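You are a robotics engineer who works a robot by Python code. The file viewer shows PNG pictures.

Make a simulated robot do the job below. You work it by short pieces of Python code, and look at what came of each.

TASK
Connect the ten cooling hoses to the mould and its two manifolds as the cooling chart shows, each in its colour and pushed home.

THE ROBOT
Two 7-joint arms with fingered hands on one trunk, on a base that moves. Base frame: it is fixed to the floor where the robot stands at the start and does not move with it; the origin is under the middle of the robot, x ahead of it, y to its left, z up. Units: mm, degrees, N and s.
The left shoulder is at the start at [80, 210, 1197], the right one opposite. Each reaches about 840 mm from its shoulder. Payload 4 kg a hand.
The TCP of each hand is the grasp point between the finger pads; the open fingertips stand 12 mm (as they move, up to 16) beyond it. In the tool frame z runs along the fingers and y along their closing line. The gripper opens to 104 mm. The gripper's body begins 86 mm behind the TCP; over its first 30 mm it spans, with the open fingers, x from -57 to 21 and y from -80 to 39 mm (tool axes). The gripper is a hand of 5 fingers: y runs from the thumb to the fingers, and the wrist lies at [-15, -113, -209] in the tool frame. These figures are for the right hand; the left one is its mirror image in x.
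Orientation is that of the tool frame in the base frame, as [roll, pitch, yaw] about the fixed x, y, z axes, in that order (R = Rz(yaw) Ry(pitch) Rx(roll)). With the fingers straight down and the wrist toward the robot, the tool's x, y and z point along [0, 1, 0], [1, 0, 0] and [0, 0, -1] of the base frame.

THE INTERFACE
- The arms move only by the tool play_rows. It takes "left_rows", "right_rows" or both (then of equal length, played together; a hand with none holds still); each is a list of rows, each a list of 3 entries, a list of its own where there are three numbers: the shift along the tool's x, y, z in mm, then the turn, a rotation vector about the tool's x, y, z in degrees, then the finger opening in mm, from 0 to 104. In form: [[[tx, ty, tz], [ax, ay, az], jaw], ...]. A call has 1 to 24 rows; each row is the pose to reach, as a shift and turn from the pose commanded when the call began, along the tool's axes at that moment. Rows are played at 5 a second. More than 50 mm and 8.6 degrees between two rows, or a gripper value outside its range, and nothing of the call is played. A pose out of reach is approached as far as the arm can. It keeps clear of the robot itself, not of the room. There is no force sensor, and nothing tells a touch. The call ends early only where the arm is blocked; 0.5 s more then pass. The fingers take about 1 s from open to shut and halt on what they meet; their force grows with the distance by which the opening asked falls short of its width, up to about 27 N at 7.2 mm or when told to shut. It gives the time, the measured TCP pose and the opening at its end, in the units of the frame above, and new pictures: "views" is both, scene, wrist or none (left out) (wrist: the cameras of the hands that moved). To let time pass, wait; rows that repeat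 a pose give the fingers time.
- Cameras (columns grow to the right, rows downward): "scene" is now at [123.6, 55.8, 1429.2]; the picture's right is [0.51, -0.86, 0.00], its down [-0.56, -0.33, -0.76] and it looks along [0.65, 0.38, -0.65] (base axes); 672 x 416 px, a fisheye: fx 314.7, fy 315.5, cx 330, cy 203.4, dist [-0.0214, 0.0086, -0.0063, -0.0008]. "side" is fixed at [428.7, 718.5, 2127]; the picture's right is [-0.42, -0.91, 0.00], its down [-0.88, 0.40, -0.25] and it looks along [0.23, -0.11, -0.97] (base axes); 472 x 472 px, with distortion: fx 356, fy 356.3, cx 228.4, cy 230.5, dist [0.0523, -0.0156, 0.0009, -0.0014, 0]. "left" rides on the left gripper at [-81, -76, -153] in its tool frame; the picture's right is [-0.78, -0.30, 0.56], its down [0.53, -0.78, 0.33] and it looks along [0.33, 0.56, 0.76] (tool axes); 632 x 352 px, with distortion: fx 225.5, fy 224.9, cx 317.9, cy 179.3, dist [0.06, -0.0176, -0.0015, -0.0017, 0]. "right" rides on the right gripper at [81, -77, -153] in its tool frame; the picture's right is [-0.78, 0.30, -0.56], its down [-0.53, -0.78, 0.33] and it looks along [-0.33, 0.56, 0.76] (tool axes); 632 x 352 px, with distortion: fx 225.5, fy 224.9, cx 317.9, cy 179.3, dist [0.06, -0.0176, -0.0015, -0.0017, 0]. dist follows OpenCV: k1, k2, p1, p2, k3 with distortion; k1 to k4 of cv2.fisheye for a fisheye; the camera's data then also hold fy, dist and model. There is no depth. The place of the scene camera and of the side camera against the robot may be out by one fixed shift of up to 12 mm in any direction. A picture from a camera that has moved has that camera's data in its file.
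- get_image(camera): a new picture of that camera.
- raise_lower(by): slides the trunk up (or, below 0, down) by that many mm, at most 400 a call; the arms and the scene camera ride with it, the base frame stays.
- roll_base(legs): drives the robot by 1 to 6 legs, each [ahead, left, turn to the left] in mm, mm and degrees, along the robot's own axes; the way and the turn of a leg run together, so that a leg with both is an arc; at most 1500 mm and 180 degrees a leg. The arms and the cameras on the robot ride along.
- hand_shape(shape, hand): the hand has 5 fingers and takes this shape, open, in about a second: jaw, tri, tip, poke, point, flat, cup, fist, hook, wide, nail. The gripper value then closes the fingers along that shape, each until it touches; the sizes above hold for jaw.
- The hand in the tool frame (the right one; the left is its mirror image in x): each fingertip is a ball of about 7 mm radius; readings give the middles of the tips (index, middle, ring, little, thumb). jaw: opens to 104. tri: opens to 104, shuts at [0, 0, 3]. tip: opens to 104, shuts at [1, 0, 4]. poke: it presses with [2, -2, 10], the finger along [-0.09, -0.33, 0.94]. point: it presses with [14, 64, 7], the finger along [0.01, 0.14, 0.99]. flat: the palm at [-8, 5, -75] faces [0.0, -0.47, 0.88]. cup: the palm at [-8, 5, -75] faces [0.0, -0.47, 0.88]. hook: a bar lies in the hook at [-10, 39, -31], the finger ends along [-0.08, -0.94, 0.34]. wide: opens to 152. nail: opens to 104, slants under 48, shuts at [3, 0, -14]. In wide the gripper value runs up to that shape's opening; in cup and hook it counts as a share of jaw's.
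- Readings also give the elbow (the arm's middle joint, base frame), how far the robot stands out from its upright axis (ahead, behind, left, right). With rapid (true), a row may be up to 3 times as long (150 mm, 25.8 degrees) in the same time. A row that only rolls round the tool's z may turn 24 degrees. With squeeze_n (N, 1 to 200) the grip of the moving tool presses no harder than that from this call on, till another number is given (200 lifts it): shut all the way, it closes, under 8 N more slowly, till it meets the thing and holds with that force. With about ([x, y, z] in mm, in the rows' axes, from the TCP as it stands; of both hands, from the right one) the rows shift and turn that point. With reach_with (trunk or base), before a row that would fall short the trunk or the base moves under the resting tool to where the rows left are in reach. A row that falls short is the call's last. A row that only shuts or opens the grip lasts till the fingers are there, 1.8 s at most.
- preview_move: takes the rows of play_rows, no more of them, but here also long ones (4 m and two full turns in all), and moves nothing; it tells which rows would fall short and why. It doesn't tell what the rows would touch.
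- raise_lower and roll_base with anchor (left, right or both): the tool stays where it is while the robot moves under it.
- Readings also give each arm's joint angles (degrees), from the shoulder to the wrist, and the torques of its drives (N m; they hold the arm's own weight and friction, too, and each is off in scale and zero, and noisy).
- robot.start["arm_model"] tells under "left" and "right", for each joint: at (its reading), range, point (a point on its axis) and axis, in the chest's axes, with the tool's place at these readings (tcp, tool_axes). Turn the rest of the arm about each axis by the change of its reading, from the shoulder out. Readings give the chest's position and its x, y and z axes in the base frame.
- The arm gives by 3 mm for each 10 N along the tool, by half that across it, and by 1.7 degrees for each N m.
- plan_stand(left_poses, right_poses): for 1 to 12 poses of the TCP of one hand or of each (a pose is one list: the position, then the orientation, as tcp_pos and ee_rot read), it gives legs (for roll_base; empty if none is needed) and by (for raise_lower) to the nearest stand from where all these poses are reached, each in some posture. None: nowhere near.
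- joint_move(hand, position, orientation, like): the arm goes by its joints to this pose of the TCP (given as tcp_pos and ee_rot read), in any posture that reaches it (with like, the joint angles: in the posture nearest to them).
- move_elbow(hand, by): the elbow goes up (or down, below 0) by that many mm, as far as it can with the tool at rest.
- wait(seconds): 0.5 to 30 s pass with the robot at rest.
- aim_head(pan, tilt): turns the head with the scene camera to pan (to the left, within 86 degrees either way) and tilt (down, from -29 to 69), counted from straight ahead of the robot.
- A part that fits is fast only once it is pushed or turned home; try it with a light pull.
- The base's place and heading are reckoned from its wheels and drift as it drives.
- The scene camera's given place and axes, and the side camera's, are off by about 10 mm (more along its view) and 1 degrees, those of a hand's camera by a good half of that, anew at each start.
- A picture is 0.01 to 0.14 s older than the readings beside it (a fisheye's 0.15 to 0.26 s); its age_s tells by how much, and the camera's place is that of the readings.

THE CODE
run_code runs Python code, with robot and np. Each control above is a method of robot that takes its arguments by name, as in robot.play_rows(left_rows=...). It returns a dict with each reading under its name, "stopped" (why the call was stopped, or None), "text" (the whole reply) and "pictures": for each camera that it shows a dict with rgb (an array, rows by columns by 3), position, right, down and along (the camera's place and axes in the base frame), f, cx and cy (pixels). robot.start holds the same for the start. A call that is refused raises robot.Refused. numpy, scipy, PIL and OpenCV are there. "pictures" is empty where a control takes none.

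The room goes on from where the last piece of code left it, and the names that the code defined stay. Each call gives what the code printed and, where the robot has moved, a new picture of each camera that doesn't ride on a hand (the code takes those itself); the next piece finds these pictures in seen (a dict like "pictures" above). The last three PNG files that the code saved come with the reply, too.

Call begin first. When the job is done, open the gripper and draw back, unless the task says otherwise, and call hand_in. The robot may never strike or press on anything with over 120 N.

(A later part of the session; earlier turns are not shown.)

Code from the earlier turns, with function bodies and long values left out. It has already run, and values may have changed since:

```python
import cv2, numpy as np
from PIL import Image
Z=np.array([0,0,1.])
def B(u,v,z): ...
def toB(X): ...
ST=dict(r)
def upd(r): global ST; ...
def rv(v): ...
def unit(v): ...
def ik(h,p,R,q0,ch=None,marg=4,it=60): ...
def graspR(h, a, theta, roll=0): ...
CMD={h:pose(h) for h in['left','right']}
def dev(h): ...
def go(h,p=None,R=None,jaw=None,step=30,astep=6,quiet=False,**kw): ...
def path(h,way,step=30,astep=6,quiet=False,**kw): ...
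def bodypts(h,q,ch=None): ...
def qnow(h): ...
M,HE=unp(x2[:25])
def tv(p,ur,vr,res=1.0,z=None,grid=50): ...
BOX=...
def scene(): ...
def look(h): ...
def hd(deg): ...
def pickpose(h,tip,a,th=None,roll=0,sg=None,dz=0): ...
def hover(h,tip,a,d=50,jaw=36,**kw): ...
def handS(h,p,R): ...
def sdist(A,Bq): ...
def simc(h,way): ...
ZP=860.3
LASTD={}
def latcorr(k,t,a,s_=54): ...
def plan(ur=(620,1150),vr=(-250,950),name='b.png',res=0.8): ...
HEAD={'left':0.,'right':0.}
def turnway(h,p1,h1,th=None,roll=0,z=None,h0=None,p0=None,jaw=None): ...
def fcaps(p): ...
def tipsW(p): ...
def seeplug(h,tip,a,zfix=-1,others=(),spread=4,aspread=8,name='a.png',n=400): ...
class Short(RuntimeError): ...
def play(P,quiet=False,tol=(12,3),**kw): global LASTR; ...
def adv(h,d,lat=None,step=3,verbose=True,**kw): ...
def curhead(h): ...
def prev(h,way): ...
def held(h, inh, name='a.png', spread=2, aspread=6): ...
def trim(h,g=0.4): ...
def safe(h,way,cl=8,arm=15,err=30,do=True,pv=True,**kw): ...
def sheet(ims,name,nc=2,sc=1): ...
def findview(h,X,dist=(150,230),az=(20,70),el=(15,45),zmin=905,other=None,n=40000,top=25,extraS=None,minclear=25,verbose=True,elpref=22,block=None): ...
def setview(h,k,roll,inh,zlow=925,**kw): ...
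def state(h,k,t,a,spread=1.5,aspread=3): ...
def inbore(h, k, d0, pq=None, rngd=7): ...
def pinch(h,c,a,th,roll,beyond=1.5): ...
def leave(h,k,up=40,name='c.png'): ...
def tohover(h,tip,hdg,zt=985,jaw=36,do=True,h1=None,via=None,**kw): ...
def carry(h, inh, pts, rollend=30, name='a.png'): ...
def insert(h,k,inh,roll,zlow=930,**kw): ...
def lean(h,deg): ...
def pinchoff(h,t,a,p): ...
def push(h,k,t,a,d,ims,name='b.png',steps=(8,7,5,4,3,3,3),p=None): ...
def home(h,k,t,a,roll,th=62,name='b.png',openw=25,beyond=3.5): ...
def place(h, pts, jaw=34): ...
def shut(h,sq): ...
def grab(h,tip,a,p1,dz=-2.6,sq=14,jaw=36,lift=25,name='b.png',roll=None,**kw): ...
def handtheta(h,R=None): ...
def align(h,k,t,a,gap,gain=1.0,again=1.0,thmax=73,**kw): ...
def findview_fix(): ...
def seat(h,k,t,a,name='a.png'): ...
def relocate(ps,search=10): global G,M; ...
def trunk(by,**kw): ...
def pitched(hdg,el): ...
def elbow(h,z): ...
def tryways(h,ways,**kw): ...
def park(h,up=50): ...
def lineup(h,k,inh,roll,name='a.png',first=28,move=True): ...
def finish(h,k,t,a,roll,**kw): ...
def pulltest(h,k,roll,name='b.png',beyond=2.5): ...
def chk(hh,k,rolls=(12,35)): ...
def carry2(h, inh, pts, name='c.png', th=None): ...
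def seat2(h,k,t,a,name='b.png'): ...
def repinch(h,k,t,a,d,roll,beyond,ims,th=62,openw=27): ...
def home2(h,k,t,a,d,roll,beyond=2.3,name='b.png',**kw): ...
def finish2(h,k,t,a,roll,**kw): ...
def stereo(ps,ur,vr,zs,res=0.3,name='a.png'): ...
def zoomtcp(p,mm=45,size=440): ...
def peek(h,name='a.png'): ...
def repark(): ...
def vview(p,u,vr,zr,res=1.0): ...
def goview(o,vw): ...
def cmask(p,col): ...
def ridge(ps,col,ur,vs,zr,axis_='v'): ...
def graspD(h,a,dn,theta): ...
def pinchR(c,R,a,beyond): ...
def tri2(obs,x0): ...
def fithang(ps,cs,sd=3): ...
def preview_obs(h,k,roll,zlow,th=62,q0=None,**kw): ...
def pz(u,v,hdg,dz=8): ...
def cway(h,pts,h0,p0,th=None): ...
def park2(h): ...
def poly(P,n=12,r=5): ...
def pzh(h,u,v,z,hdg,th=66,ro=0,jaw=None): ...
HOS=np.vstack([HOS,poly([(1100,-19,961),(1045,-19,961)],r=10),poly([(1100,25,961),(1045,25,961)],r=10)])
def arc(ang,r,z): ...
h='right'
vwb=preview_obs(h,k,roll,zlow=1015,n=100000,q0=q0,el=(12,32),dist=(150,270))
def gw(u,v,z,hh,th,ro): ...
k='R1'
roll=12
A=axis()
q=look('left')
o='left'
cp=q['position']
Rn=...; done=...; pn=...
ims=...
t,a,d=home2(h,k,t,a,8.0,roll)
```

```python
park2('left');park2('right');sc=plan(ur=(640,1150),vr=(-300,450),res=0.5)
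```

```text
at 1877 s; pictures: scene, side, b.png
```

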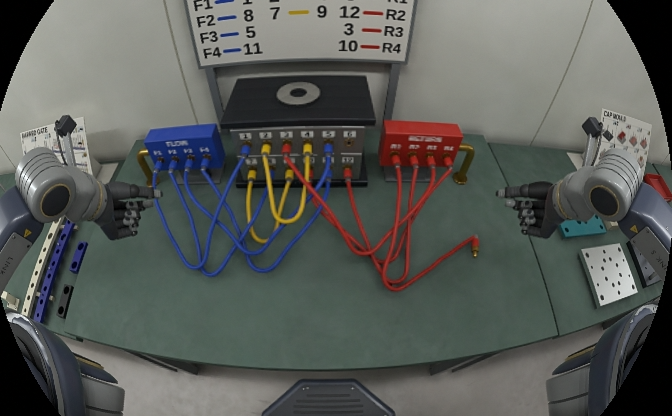

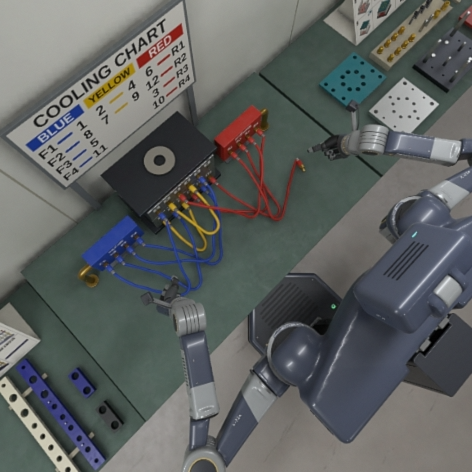

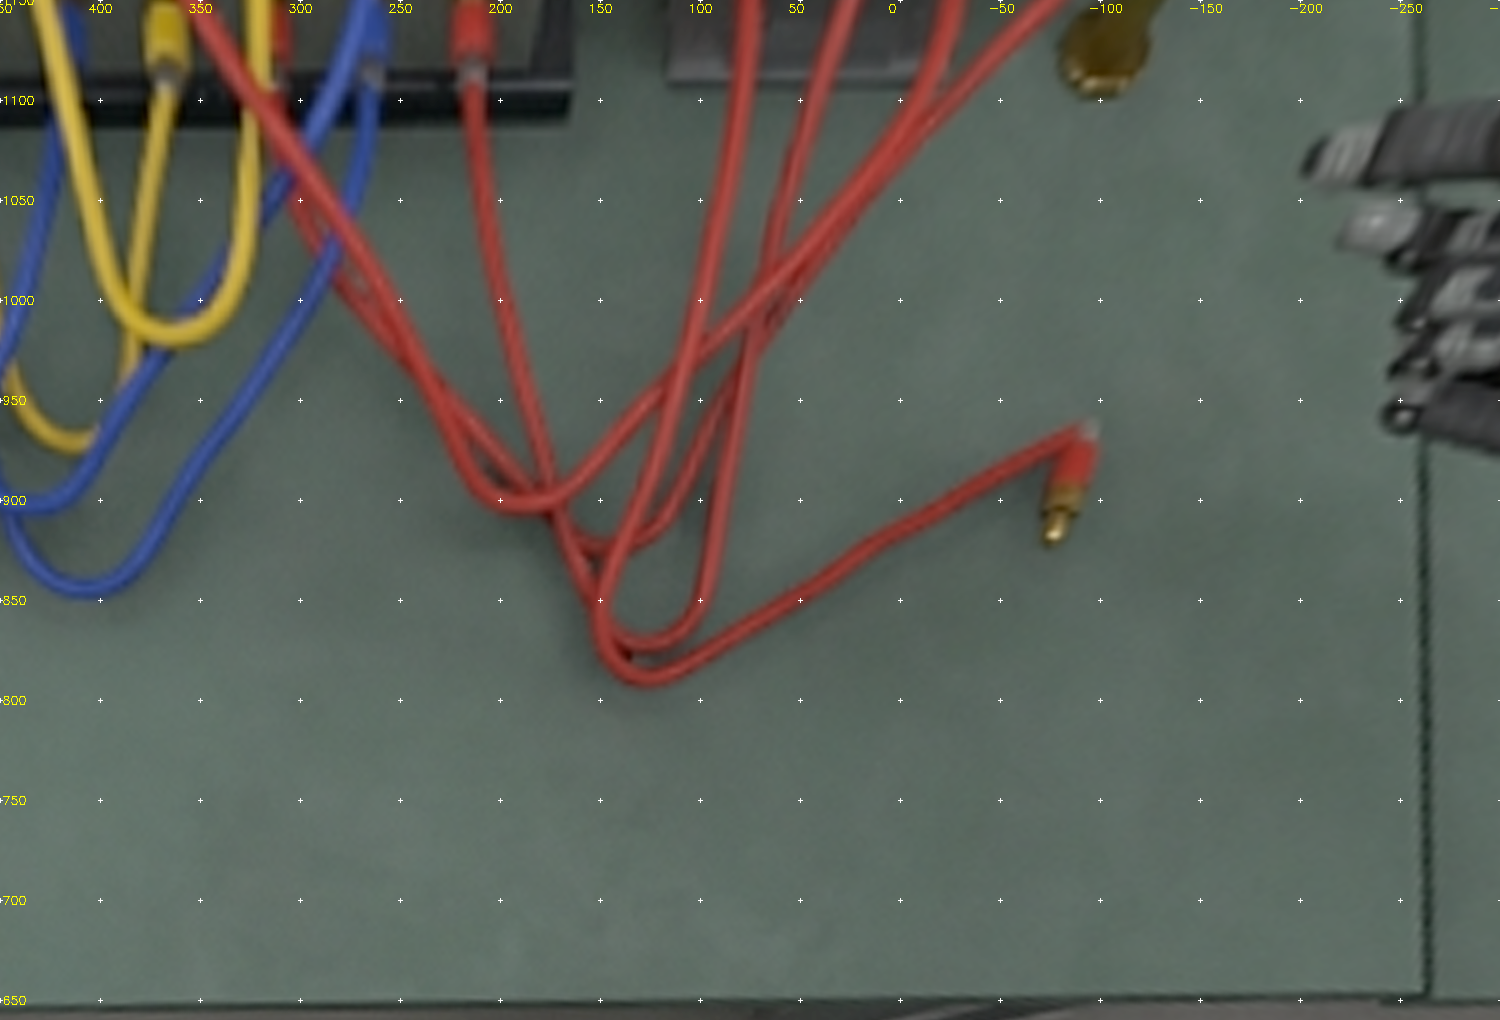

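```python
h='right'
J=np.array([938,-96.])
def sweep(phi,z,r=48,th=78):
    c=J+r*np.array([np.cos(np.radians(phi)),np.sin(np.radians(phi))])
    pp,RR=pinch(h,B(c[0],c[1],z),hd(phi+90-360),th,0,0);return (pp,RR,None)
s0=sweep(138,910)
app=[(B(860,-60,1030),graspR(h,hd(0),66,15),0)]+turnway(h,np.r_[s0[0][:2],980],-132,th=78,jaw=0,p0=B(860,-60,1030))+[(s0[0],s0[1],0)]
sw=[sweep(138,860.5)]+[sweep(ph,860.5) for ph in range(150,275,15)]
print(simc(h,app+sw),prev(h,app+sw))
print(safe(h,app,squeeze_n=5));HEAD[h]=-132
tip,a,p1=seeplug(h,B(878,-75,ZP),hd(161),spread=5,aspread=10)
Image.fromarray(tv(p1,(820,1020),(-200,0),0.3,z=ZP,grid=25)).save('b.png')
```

```text
{'clear': (1.0, 'table', 0), 'err': 0.1, 'marg': 4, 'q': [44, 93, -140, 86, -121, 64, -24], 'arm': 479} every row is in reach
right at [901.2 -62.4 914.4] dev [ 0.3 -0.7  1. ] [-0.2  0.3 -0. ] w 0.1 q [  38   83 -116   45  -56  100   50] elb [ 753. -143. 1243.]
{'clear': (50.5, 'table', 0), 'err': 0.1, 'marg': 4, 'q': [38, 81, -111, 45, -61, 102, 51], 'arm': 479}
plug tip [883.1 -75.4 860.3] heading 162.8 pitch 0.0 score 54.3 marks 0 [ 0.2 -0.2  0.4 -0.1  0.1 -0. ]
at 1885 s; pictures: scene, side, a.png, b.png
```

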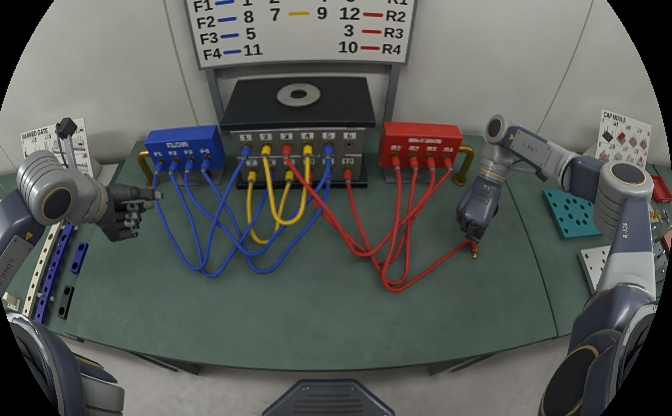

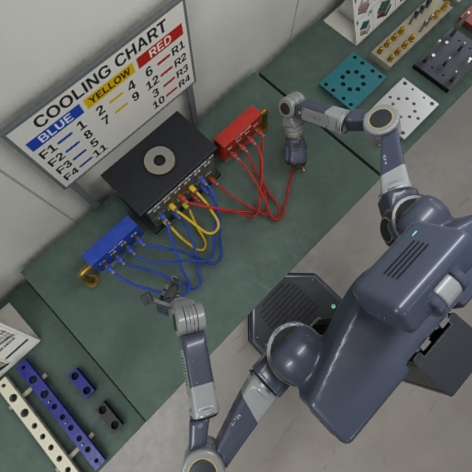

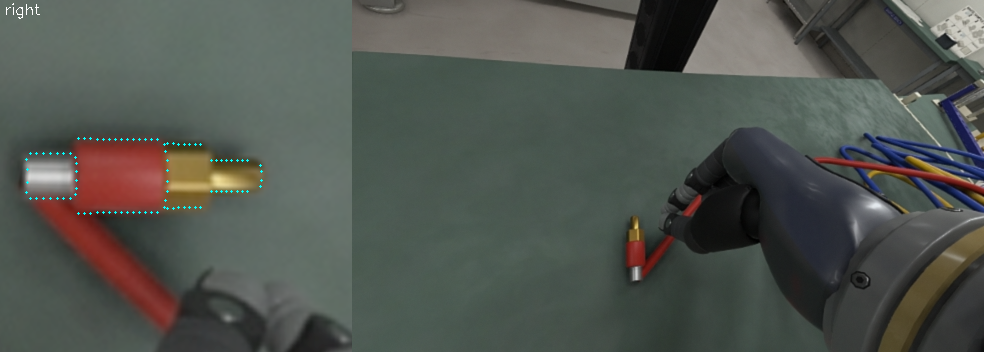

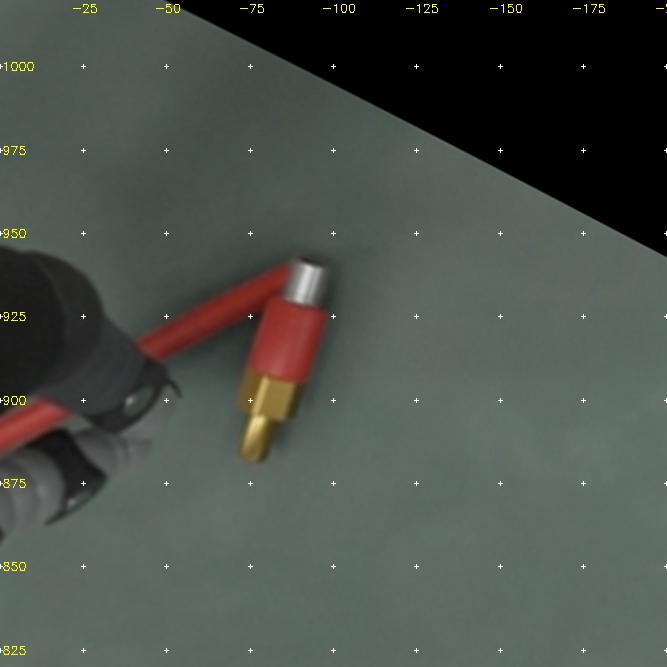

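```python
J=np.array([941,-93.5])
path(h,[sweep(139,880,r=47),sweep(139,861,r=47)],step=10,astep=4,quiet=True);print(dev(h))
path(h,[sweep(ph,861,r=47) for ph in range(150,215,10)],step=8,astep=5);HEAD[h]=210+90-360
p2=look(h);Image.fromarray(np.hstack([tv(p2,(840,1040),(-210,-10),0.4,z=ZP,grid=25),cv2.resize(p2['rgb'],(898,500))])).save('b.png')
```

```text
(array([-1.4,  0.3, -1.3]), array([-0.1,  0.1, -0.1]))
right at [ 896.9 -117.   865. ] dev [-0.9  0.6  0.6] [ 0.2  0.2 -0.1] w 0.1 q [  35   85 -130   64  -88   89    4] elb [ 764. -130. 1251.]
at 1890 s; pictures: scene, side, b.png
```

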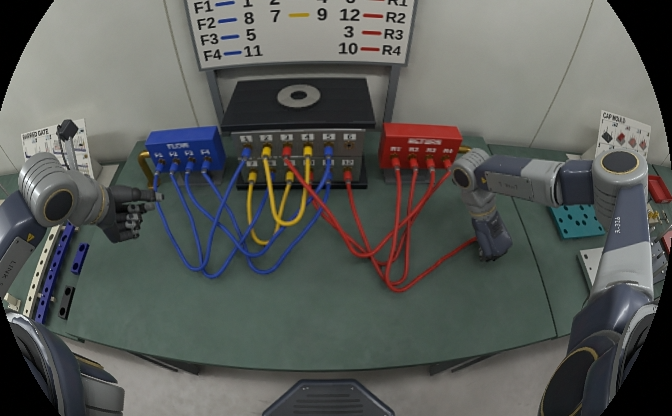

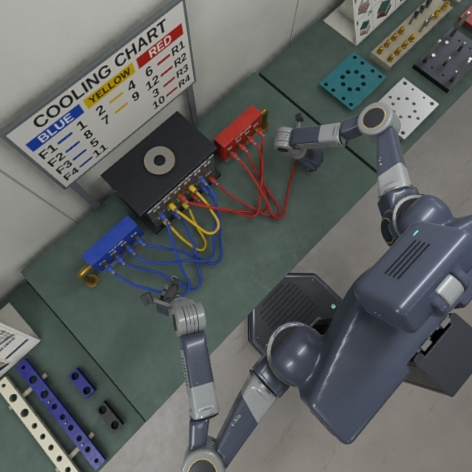

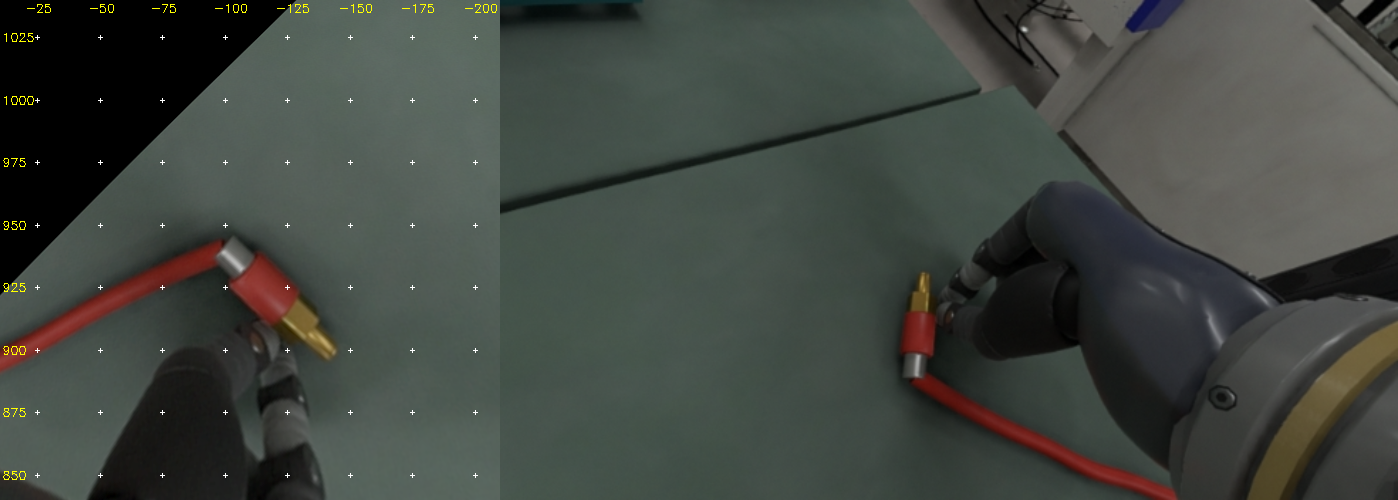

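```python
J=np.array([942,-99.])
w=[sweep(ph,861,r=47) for ph in range(215,276,10)]
print(simc(h,w),prev(h,w))
path(h,w,step=8,astep=5);HEAD[h]=275+90-360
go(h,CMD[h][0]+B(-6,0,0),quiet=True);go(h,CMD[h][0]+Z*55,step=14,quiet=True)
p2=look(h);Image.fromarray(np.hstack([tv(p2,(860,1060),(-230,-30),0.4,z=ZP,grid=25),cv2.resize(p2['rgb'],(898,500))])).save('b.png')
```

```text
{'clear': (1.5, 'table', 1), 'err': 0.0, 'marg': 4, 'q': [43, 94, -143, 85, -123, 58, -25], 'arm': 549} every row is in reach
right at [ 945.9 -148.9  864.8] dev [ 0.3 -0.5  0.4] [0.2 0.3 0.1] w 0.1 q [  51   88 -131   86 -130   67  -33] elb [ 705. -189. 1264.]
at 1896 s; pictures: scene, side, b.png
```

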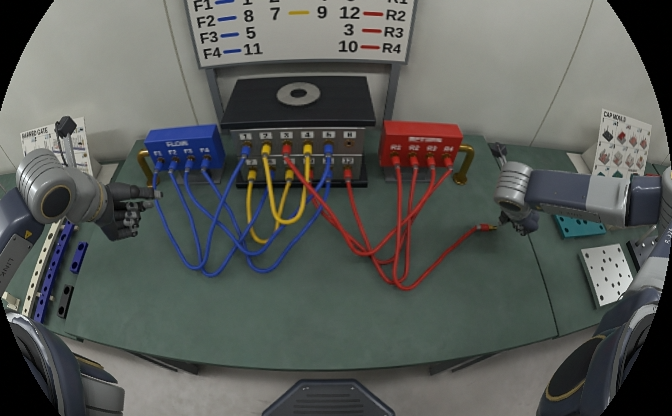

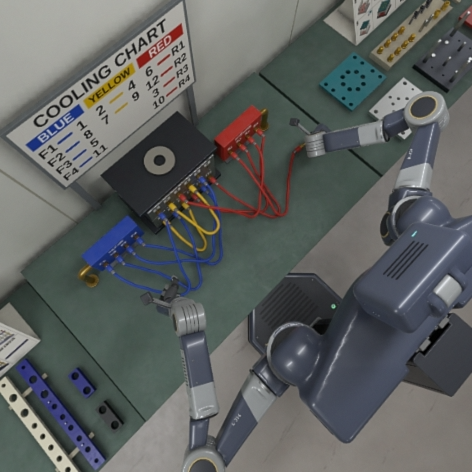

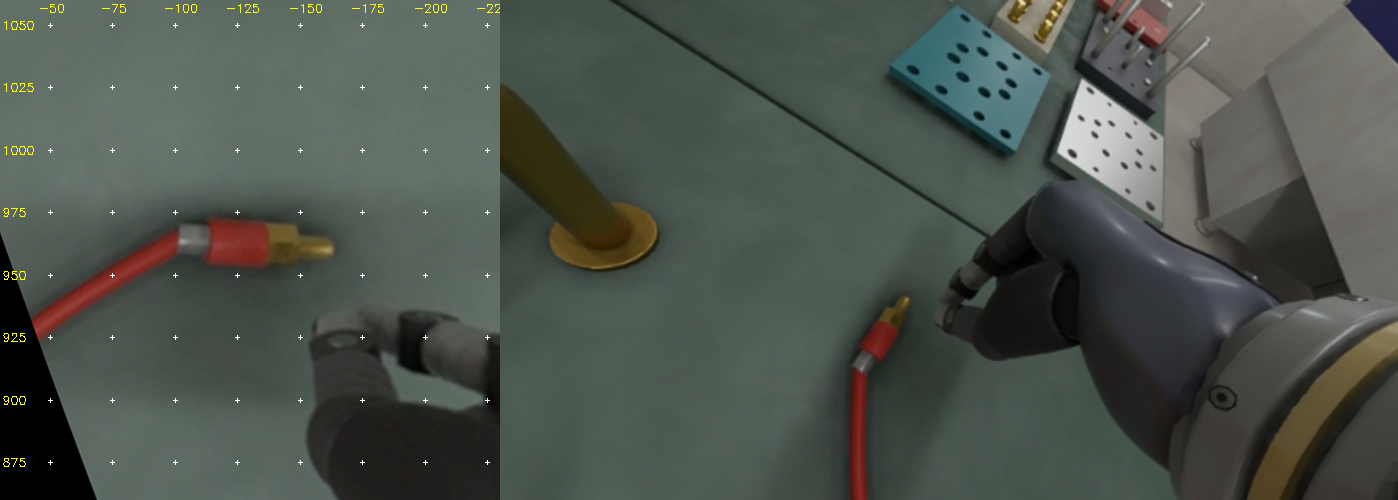

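```python
HOS=np.vstack([HOS,poly([(1050,112,961),(950,115,925),(850,145,875)])])
Jn=B(965,-101,ZP)
for hh in(-94,-70,-50,-30,-15):
  for th2,ro in((58,0),(66,8)):
    tp=Jn+hd(hh)*62
    pp,RR=pickpose(h,tp,hd(hh),roll=ro,dz=-2.8,th=th2)
    q,e=ik(h,pp,RR,qnow(h));q,e=ik(h,pp,RR,q);S=bodypts(h,q)
    b=np.array(BOX['red'],float);SB=toB(S[:,:3]);dr=(np.linalg.norm(np.maximum(np.maximum(b[:,0]-SB,SB-b[:,1]),0),axis=1)-S[:,3]).min()
    print(hh,th2,ro,q.round(),round(e,1),'hoses',round(sdist(S,HOS)),'manifold',round(dr))
```

```text
-94 58 0 [   9.   68. -108.    6. -100.  105.   14.] 7.4 hoses -19 manifold -19
-94 66 8 [  23.   72. -106.   28.  -98.  101.   21.] 0.2 hoses 4 manifold 11
-70 58 0 [  20.   71. -113.   35. -110.  101.   13.] 0.1 hoses -5 manifold 16
-70 66 8 [  29.   74. -111.   47. -107.   95.   13.] 0.2 hoses 16 manifold 42
-50 58 0 [  27.   74. -118.   55. -119.   95.   10.] 0.1 hoses 15 manifold 50
-50 66 8 [  35.   77. -116.   60. -114.   89.    5.] 0.0 hoses 35 manifold 55
-30 58 0 [  34.   76. -123.   70. -130.   88.    5.] 0.0 hoses 38 manifold 68
-30 66 8 [  40.   79. -120.   72. -122.   81.   -4.] 0.1 hoses 54 manifold 62
-15 58 0 [  40.   78. -127.   80. -139.   81.    1.] 0.2 hoses 57 manifold 86
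-15 66 8 [  44.   81. -124.   79. -129.   73.  -11.] 0.0 hoses 64 manifold 71
at 1896 s; pictures: none, as the robot has not moved
```

```python
J=np.array([965,-101.])
def sweep2(phi,z,hh,r=47,th=72):
    c=J+r*np.array([np.cos(np.radians(phi)),np.sin(np.radians(phi))])
    pp,RR=pinch(h,B(c[0],c[1],z),hd(hh),th,0,0);return (pp,RR,None)
w0=[sweep2(-122,900,-20),sweep2(-122,861,-20)]
w=[sweep2(ph,861,-20+(ph+122)*0.55) for ph in range(-112,-45,8)]
print(simc(h,w0+w),prev(h,w0+w))
path(h,w0,step=10,astep=5,quiet=True);path(h,w,step=7,astep=5);HEAD[h]=20
go(h,CMD[h][0]+B(-5,-4,0),quiet=True);go(h,CMD[h][0]+Z*55,step=14,quiet=True)
p2=look(h);Image.fromarray(np.hstack([tv(p2,(900,1100),(-230,-30),0.4,z=ZP,grid=25),cv2.resize(p2['rgb'],(898,500))])).save('b.png')
```

```text
{'clear': (1.5, 'table', 0), 'err': 0.0, 'marg': 13, 'q': [50, 88, -134, 82, -140, 51, -36], 'arm': 546} every row is in reach
right at [ 996.1 -137.8  864.4] dev [-0.2  0.8  0.1] [-0.  -0.2  0.3] w 0.1 q [  53   88 -131   84 -140   53  -38] elb [ 696. -193. 1257.]
at 1903 s; pictures: scene, side, b.png
```

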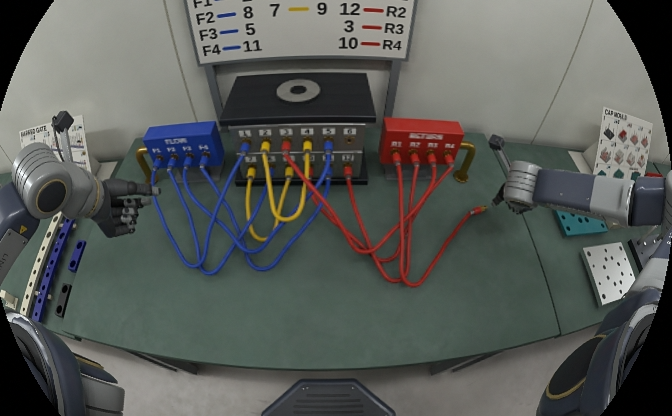

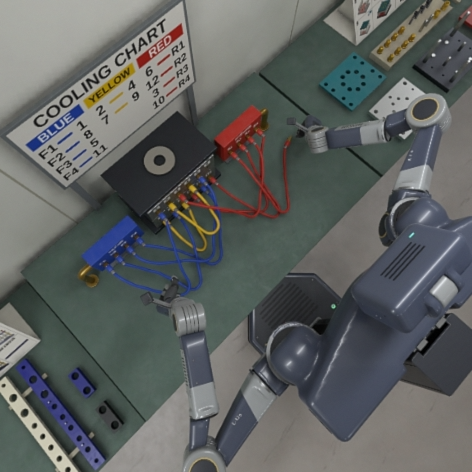

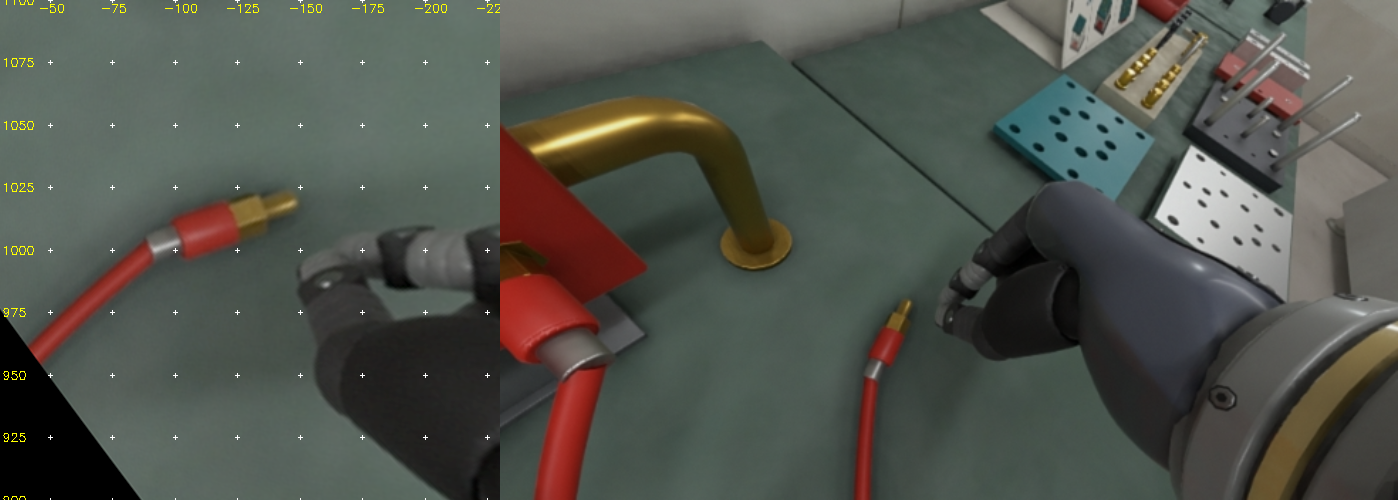

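```python
def fp(u,v,z,hh,th=64,ro=8):
    pp,RR=pinch(h,B(u,v,z),hd(hh),th,ro,0);return (pp,RR,None)
w0=[fp(1021,-82,905,5),fp(1021,-82,861,5)]
w=[fp(990,-94,861,5),fp(955,-112,861,0),fp(915,-128,861,0)]
print(simc(h,w0+w),prev(h,w0+w))
q=qnow(h);oo=[]
for p_,R_,j in w0+w:
    q,e=ik(h,p_,R_,q);S=bodypts(h,q);SB=toB(S[:,:3]);dr=(np.linalg.norm(np.maximum(np.maximum(b[:,0]-SB,SB-b[:,1]),0),axis=1)-S[:,3]).min();oo.append((round(e),round(sdist(S,HOS)),round(dr)))
print(oo);assert min(x[1] for x in oo)>3 and min(x[2] for x in oo)>10
path(h,w0,step=12,astep=5,quiet=True);print(dev(h));path(h,w,step=9,astep=5);HEAD[h]=0
go(h,CMD[h][0]+B(5,0,0),quiet=True);go(h,CMD[h][0]+B(0,0,55),step=14,quiet=True)
p2=look(h);Image.fromarray(np.hstack([tv(p2,(840,1040),(-240,-40),0.4,z=ZP,grid=25),cv2.resize(p2['rgb'],(898,500))])).save('b.png')
```

```text
{'clear': (-1.3, 'table', 0), 'err': 0.0, 'marg': 15, 'q': [62, 86, -132, 100, -145, 64, -12], 'arm': 540} every row is in reach
[(0, 38, 70), (0, 45, 60), (0, 69, 90), (0, 94, 120), (0, 129, 159)]
(array([ 0.8,  1.3, -0.1]), array([ 0.2,  0.1, -0. ]))
right at [ 913.  -131.3  863.8] dev [-0.5 -0.4  0. ] [ 0.1 -0.1 -0.1] w 0.1 q [  62   87 -132  100 -146   64  -11] elb [ 653. -219. 1250.]
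at 1910 s; pictures: scene, side, b.png
```

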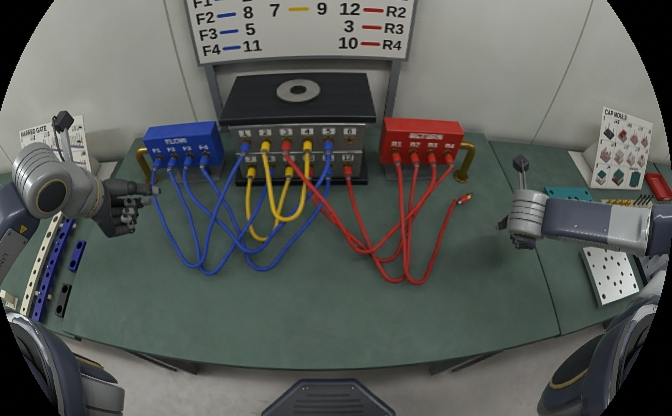

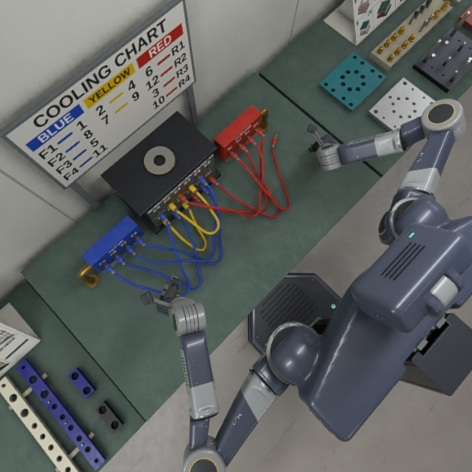

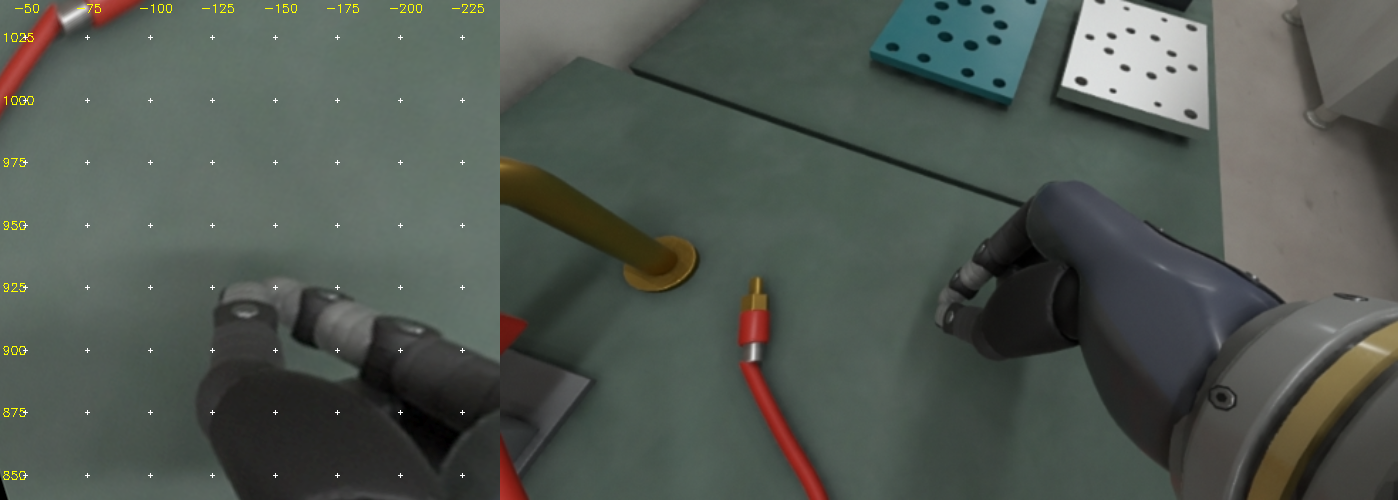

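```python
r=robot.wait(seconds=2);upd(r)
p2=look(h);sc=scene()
Image.fromarray(np.hstack([tv(p2,(800,1120),(-200,150),0.4,z=857,grid=25),tv(sc,(800,1120),(-200,150),0.4,z=857,grid=25)])).save('b.png')
for (u,v) in((930,0),(955,-15),(975,-27),(995,-40)):
    for th2 in(70,85):
        pp,RR,_=pzh(h,u,v,855,-33,th=th2,ro=4);q,e=ik(h,pp,RR,qnow(h));q,e=ik(h,pp,RR,q);S=bodypts(h,q)
        SB=toB(S[:,:3]);dr=(np.linalg.norm(np.maximum(np.maximum(b[:,0]-SB,SB-b[:,1]),0),axis=1)-S[:,3]).min()
        print(u,v,th2,round(e,1),round(sdist(S,HOS)),round(dr))
```

```text
930 0 70 0.0 20 95
930 0 85 0.0 15 56
955 -15 70 0.0 6 71
955 -15 85 0.0 1 31
975 -27 70 0.0 -3 51
975 -27 85 0.1 -4 12
995 -40 70 0.0 -2 32
995 -40 85 0.3 -5 -7
at 1913 s; pictures: scene, side, b.png
```

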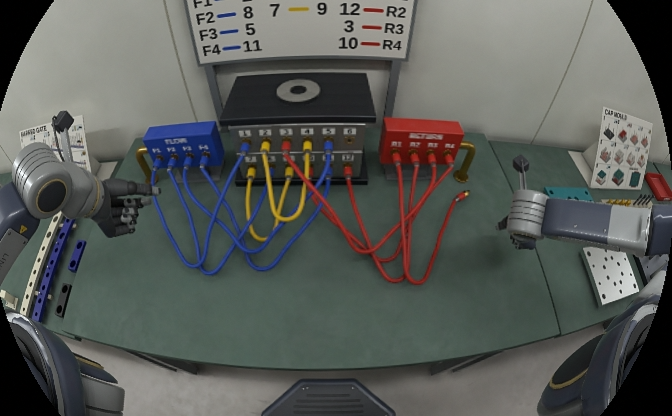

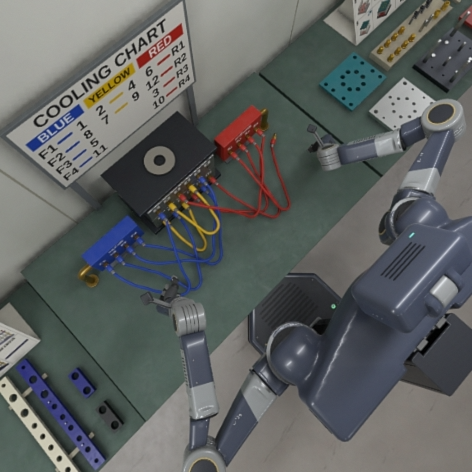

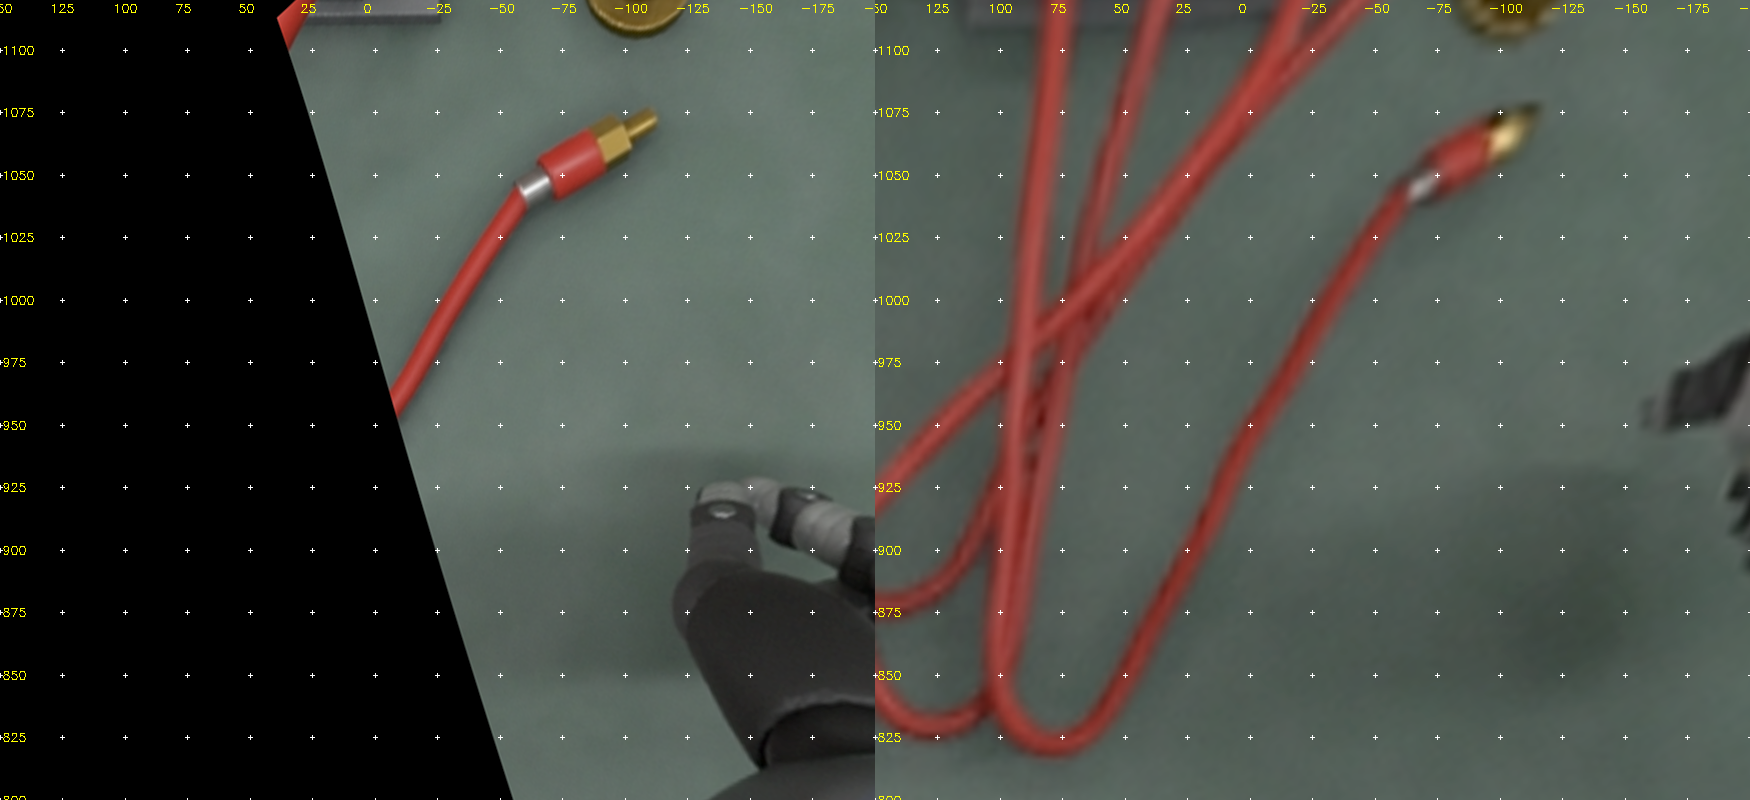

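```python
g=pzh(h,945,-1,855,-28,th=68,ro=4,jaw=26)
w=[(B(915,-40,935),g[1],26),(g[0]+B(-4,-4,32),g[1],26)]
print(safe(h,w,step=25));HEAD[h]=-28
p1=look(h);print(p1['d'],len(p1['ob']))
Image.fromarray(np.hstack([tv(p1,(880,1100),(-140,80),0.4,z=855.5,grid=25),cv2.resize(p1['rgb'],(987,550))])).save('b.png')
```

```text
right at [939.2  -6.9 893.1] dev [0.7 0.  0.4] [-0.2  0.  -0.2] w 25.1 q [  31   82 -116   85 -116   97    8] elb [ 775. -114. 1220.]
{'clear': (28.7, 'table', 0), 'err': 0.1, 'marg': 16, 'q': [30, 81, -116, 84, -117, 97, 7], 'arm': 413}
[ 0.2  0.1  0.2 -0.1 -0.  -0.1] 0
at 1915 s; pictures: scene, side, b.png
```

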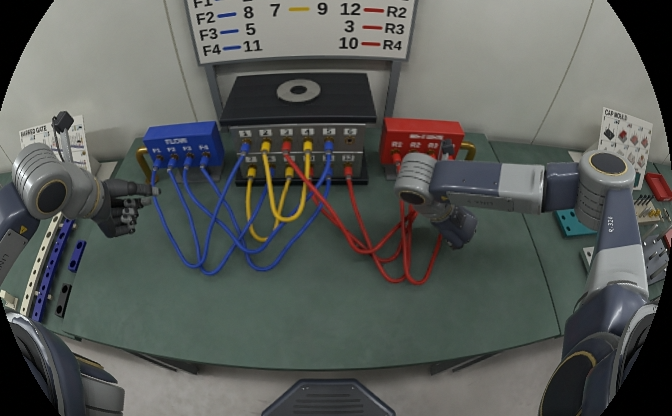

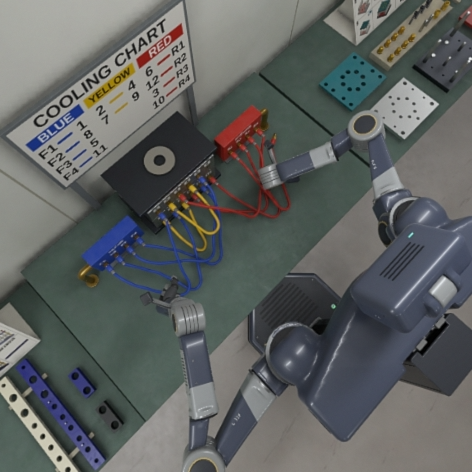

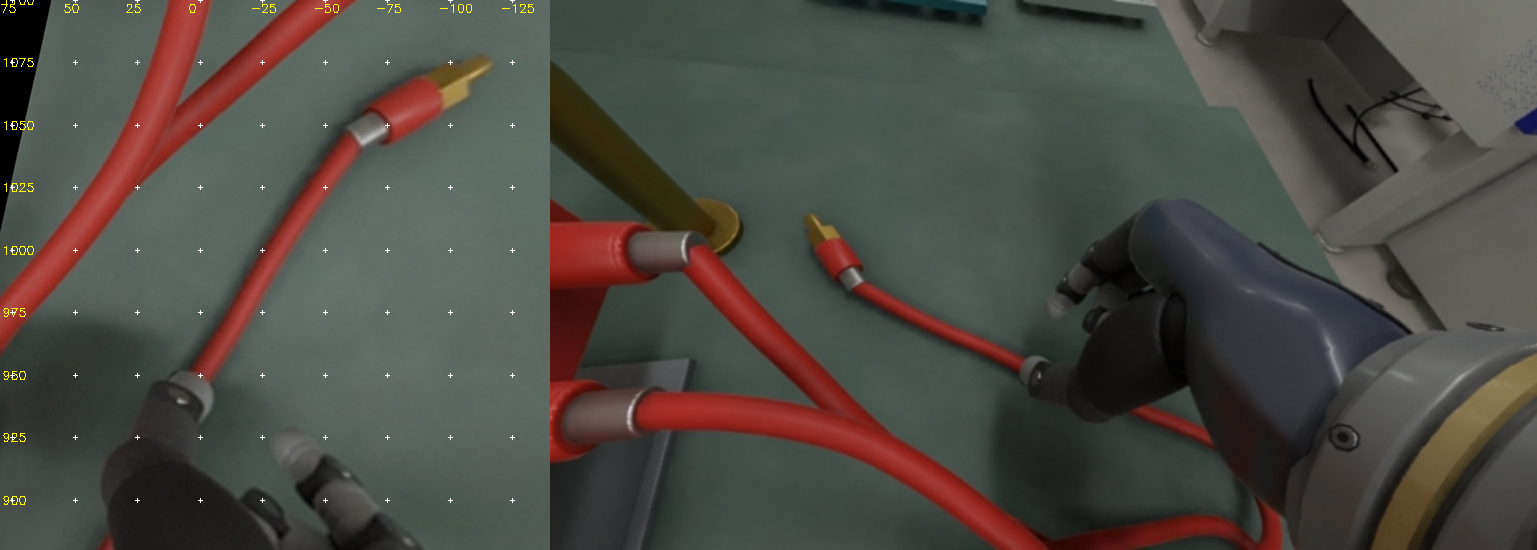

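```python
gp,gR,_=pzh(h,946,0,854.6,-28,th=68,ro=2)
path(h,[(gp+Z*15,gR,24)],quiet=True,step=12);go(h,gp,gR,step=7,quiet=True);print(dev(h))
shut(h,8);T=np.array(ST[h+'_fingertips'])[[0,4]];print(ST[h+'_gripper_width'],np.linalg.norm(T[0]-T[1])-14)
w=[pzh(h,925,-22,860,-40,th=68,ro=2),pzh(h,885,-52,862,-58,th=68,ro=2),pzh(h,845,-68,862,-74,th=68,ro=2),pzh(h,815,-70,858,-80,th=68,ro=2)]
print(simc(h,w),prev(h,w))
path(h,w,step=12,astep=5);HEAD[h]=-80
p2=look(h)
Image.fromarray(np.hstack([tv(p2,(760,980),(-260,-40),0.4,z=ZP,grid=25),cv2.resize(p2['rgb'],(987,550))])).save('b.png')
```

```text
(array([-0.5,  0.9,  2.7]), array([-0. , -0.1, -0.1]))
0.0 2.950811190028638
{'clear': (-0.3, 'table', 0), 'err': 0.0, 'marg': 8, 'q': [46, 72, -112, 83, -102, 107, 42], 'arm': 414} every row is in reach
right at [810.8 -67.8 865.1] dev [-1.3  1.4  1.3] [-0.1 -0.1 -0.2] w 0.0 q [  44   77 -118   83  -96  102   43] elb [ 728. -162. 1194.]
at 1923 s; pictures: scene, side, b.png
```

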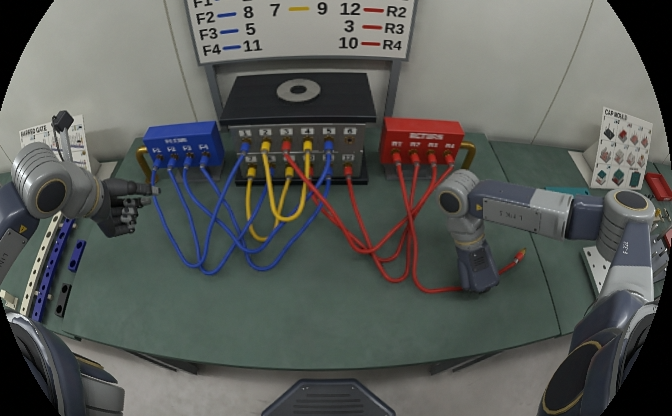

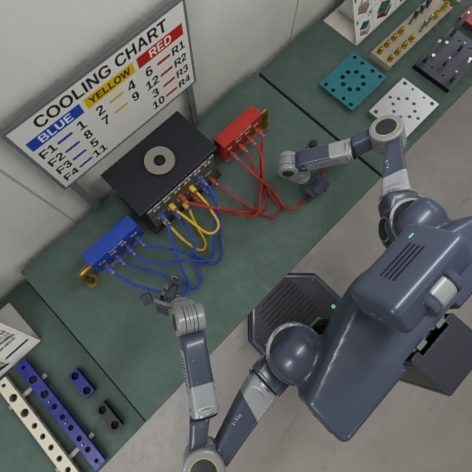

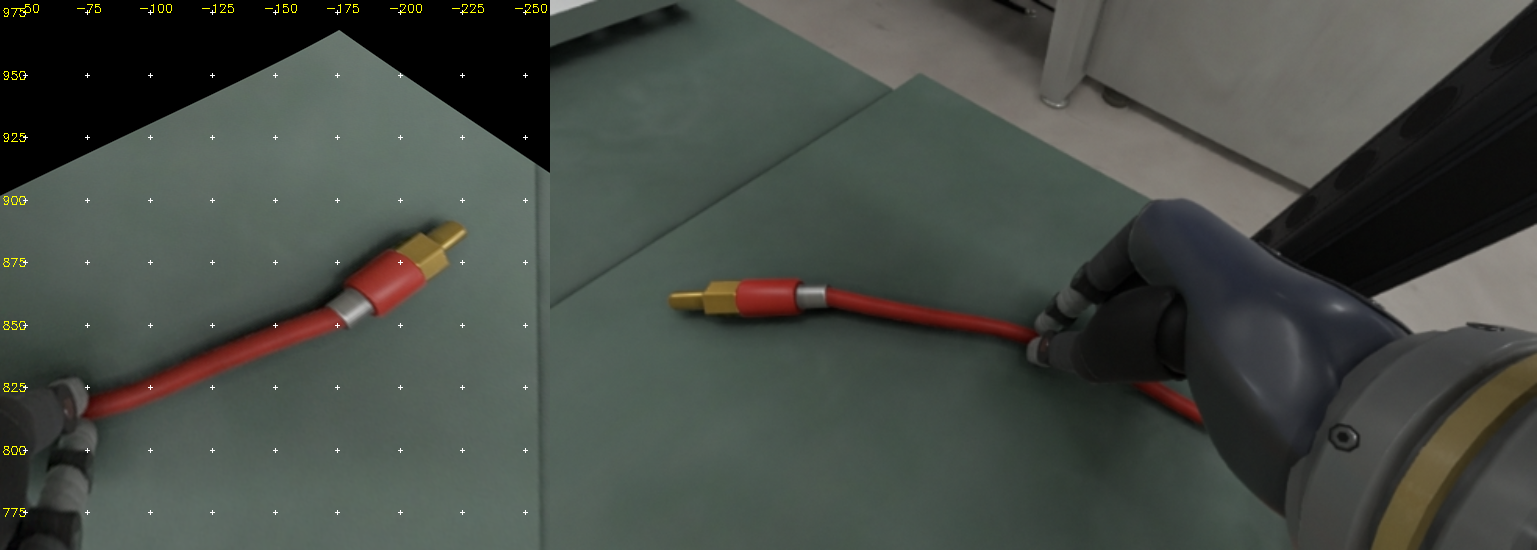

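```python
k='6';roll=30;vw=vwb
go(h,jaw=26,quiet=True)
hp,hR,_=hover(h,B(888,-226,ZP),hd(-55),jaw=32)
path(h,[(CMD[h][0]+Z*40,None,30),(hp,hR,32)],step=30,astep=7,quiet=True);HEAD[h]=-55
tip,a,p1=seeplug(h,B(890,-224,ZP),hd(-55),spread=8,aspread=8)
r=robot.wait(seconds=0.6);upd(r)
tip2,a2,p1=seeplug(h,tip,a,spread=4,aspread=4,name='b.png');print('moved',toB(tip2-tip))
```

```text
plug tip [ 843.  -216.9  860.3] heading -101.1 pitch 0.0 score 10.0 marks 0 [ 1.1 -0.   0.8  0.1  0.1 -0.1]
plug tip [ 850.4 -245.9  860.3] heading -75.9 pitch 0.0 score 5.8 marks 0 [ 0.9 -0.   0.8  0.1  0.1 -0.1]
moved [  7.4 -29.    0. ]
at 1927 s; pictures: scene, side, a.png, b.png
```

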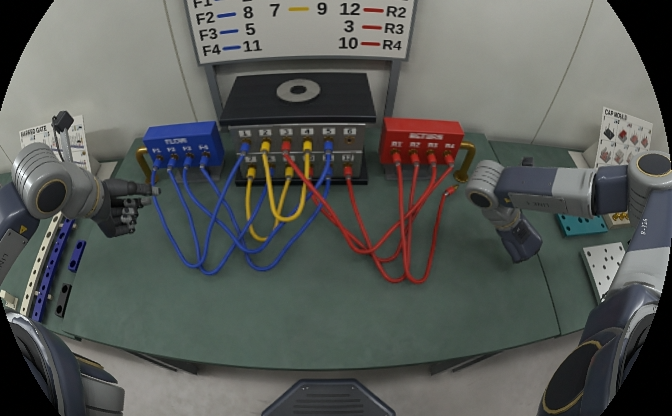

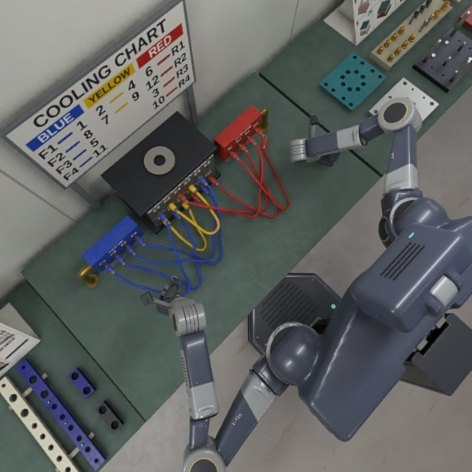

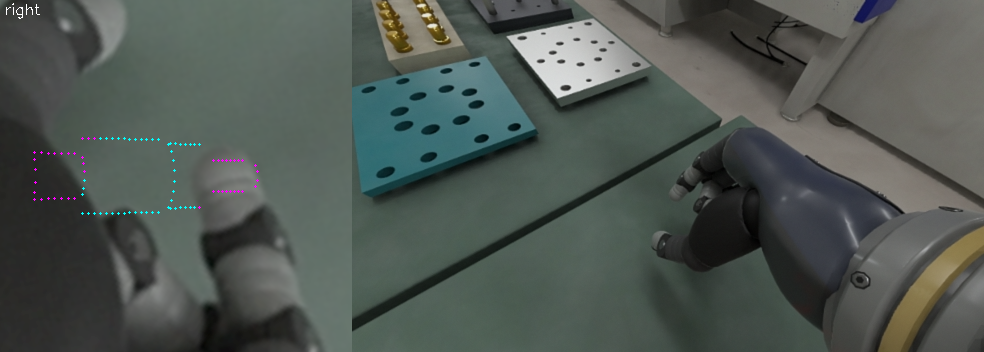

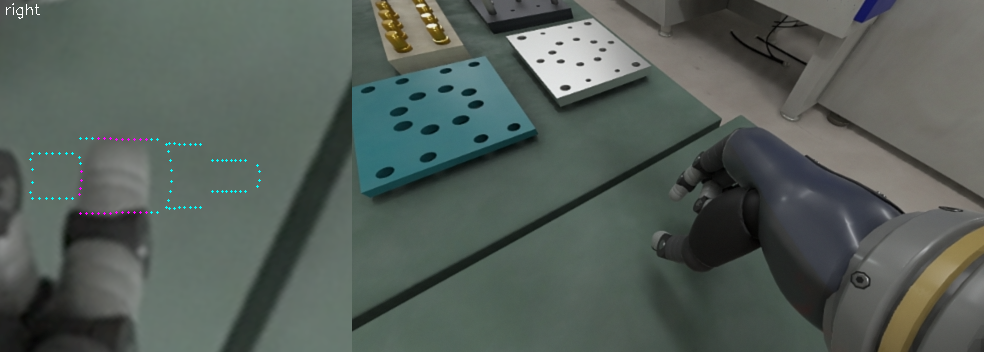

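```python
g=pzh(h,935,10,855,-25,th=68,ro=6,jaw=26)
w=[(B(890,-90,935),graspR(h,hd(-35),66,5),26),(B(910,-25,935),g[1],26),(g[0]+B(-6,-8,34),g[1],26)]
q,e=ik(h,*w[-1][:2],qnow(h));print(sdist(bodypts(h,q),HOS))
print(safe(h,w,step=25));HEAD[h]=-25
p1=look(h);print(p1['d'],len(p1['ob']))
Image.fromarray(np.hstack([tv(p1,(880,1120),(-140,100),0.4,z=855.5,grid=25),cv2.resize(p1['rgb'],(1077,600))])).save('b.png')
```

```text
32.6356519951365
right at [924.7   0.  895.6] dev [-1.8  0.3  1. ] [-0.1  0.1 -0.1] w 25.1 q [  29   90 -125   91 -109   88   12] elb [ 782. -103. 1267.]
{'clear': (30.0, 'table', 0), 'err': 0.0, 'marg': 19, 'q': [29, 89, -124, 90, -110, 88, 12], 'arm': 412}
[-0.7 -0.1  0.4 -0.1  0.  -0.1] 0
at 1929 s; pictures: scene, side, b.png
```

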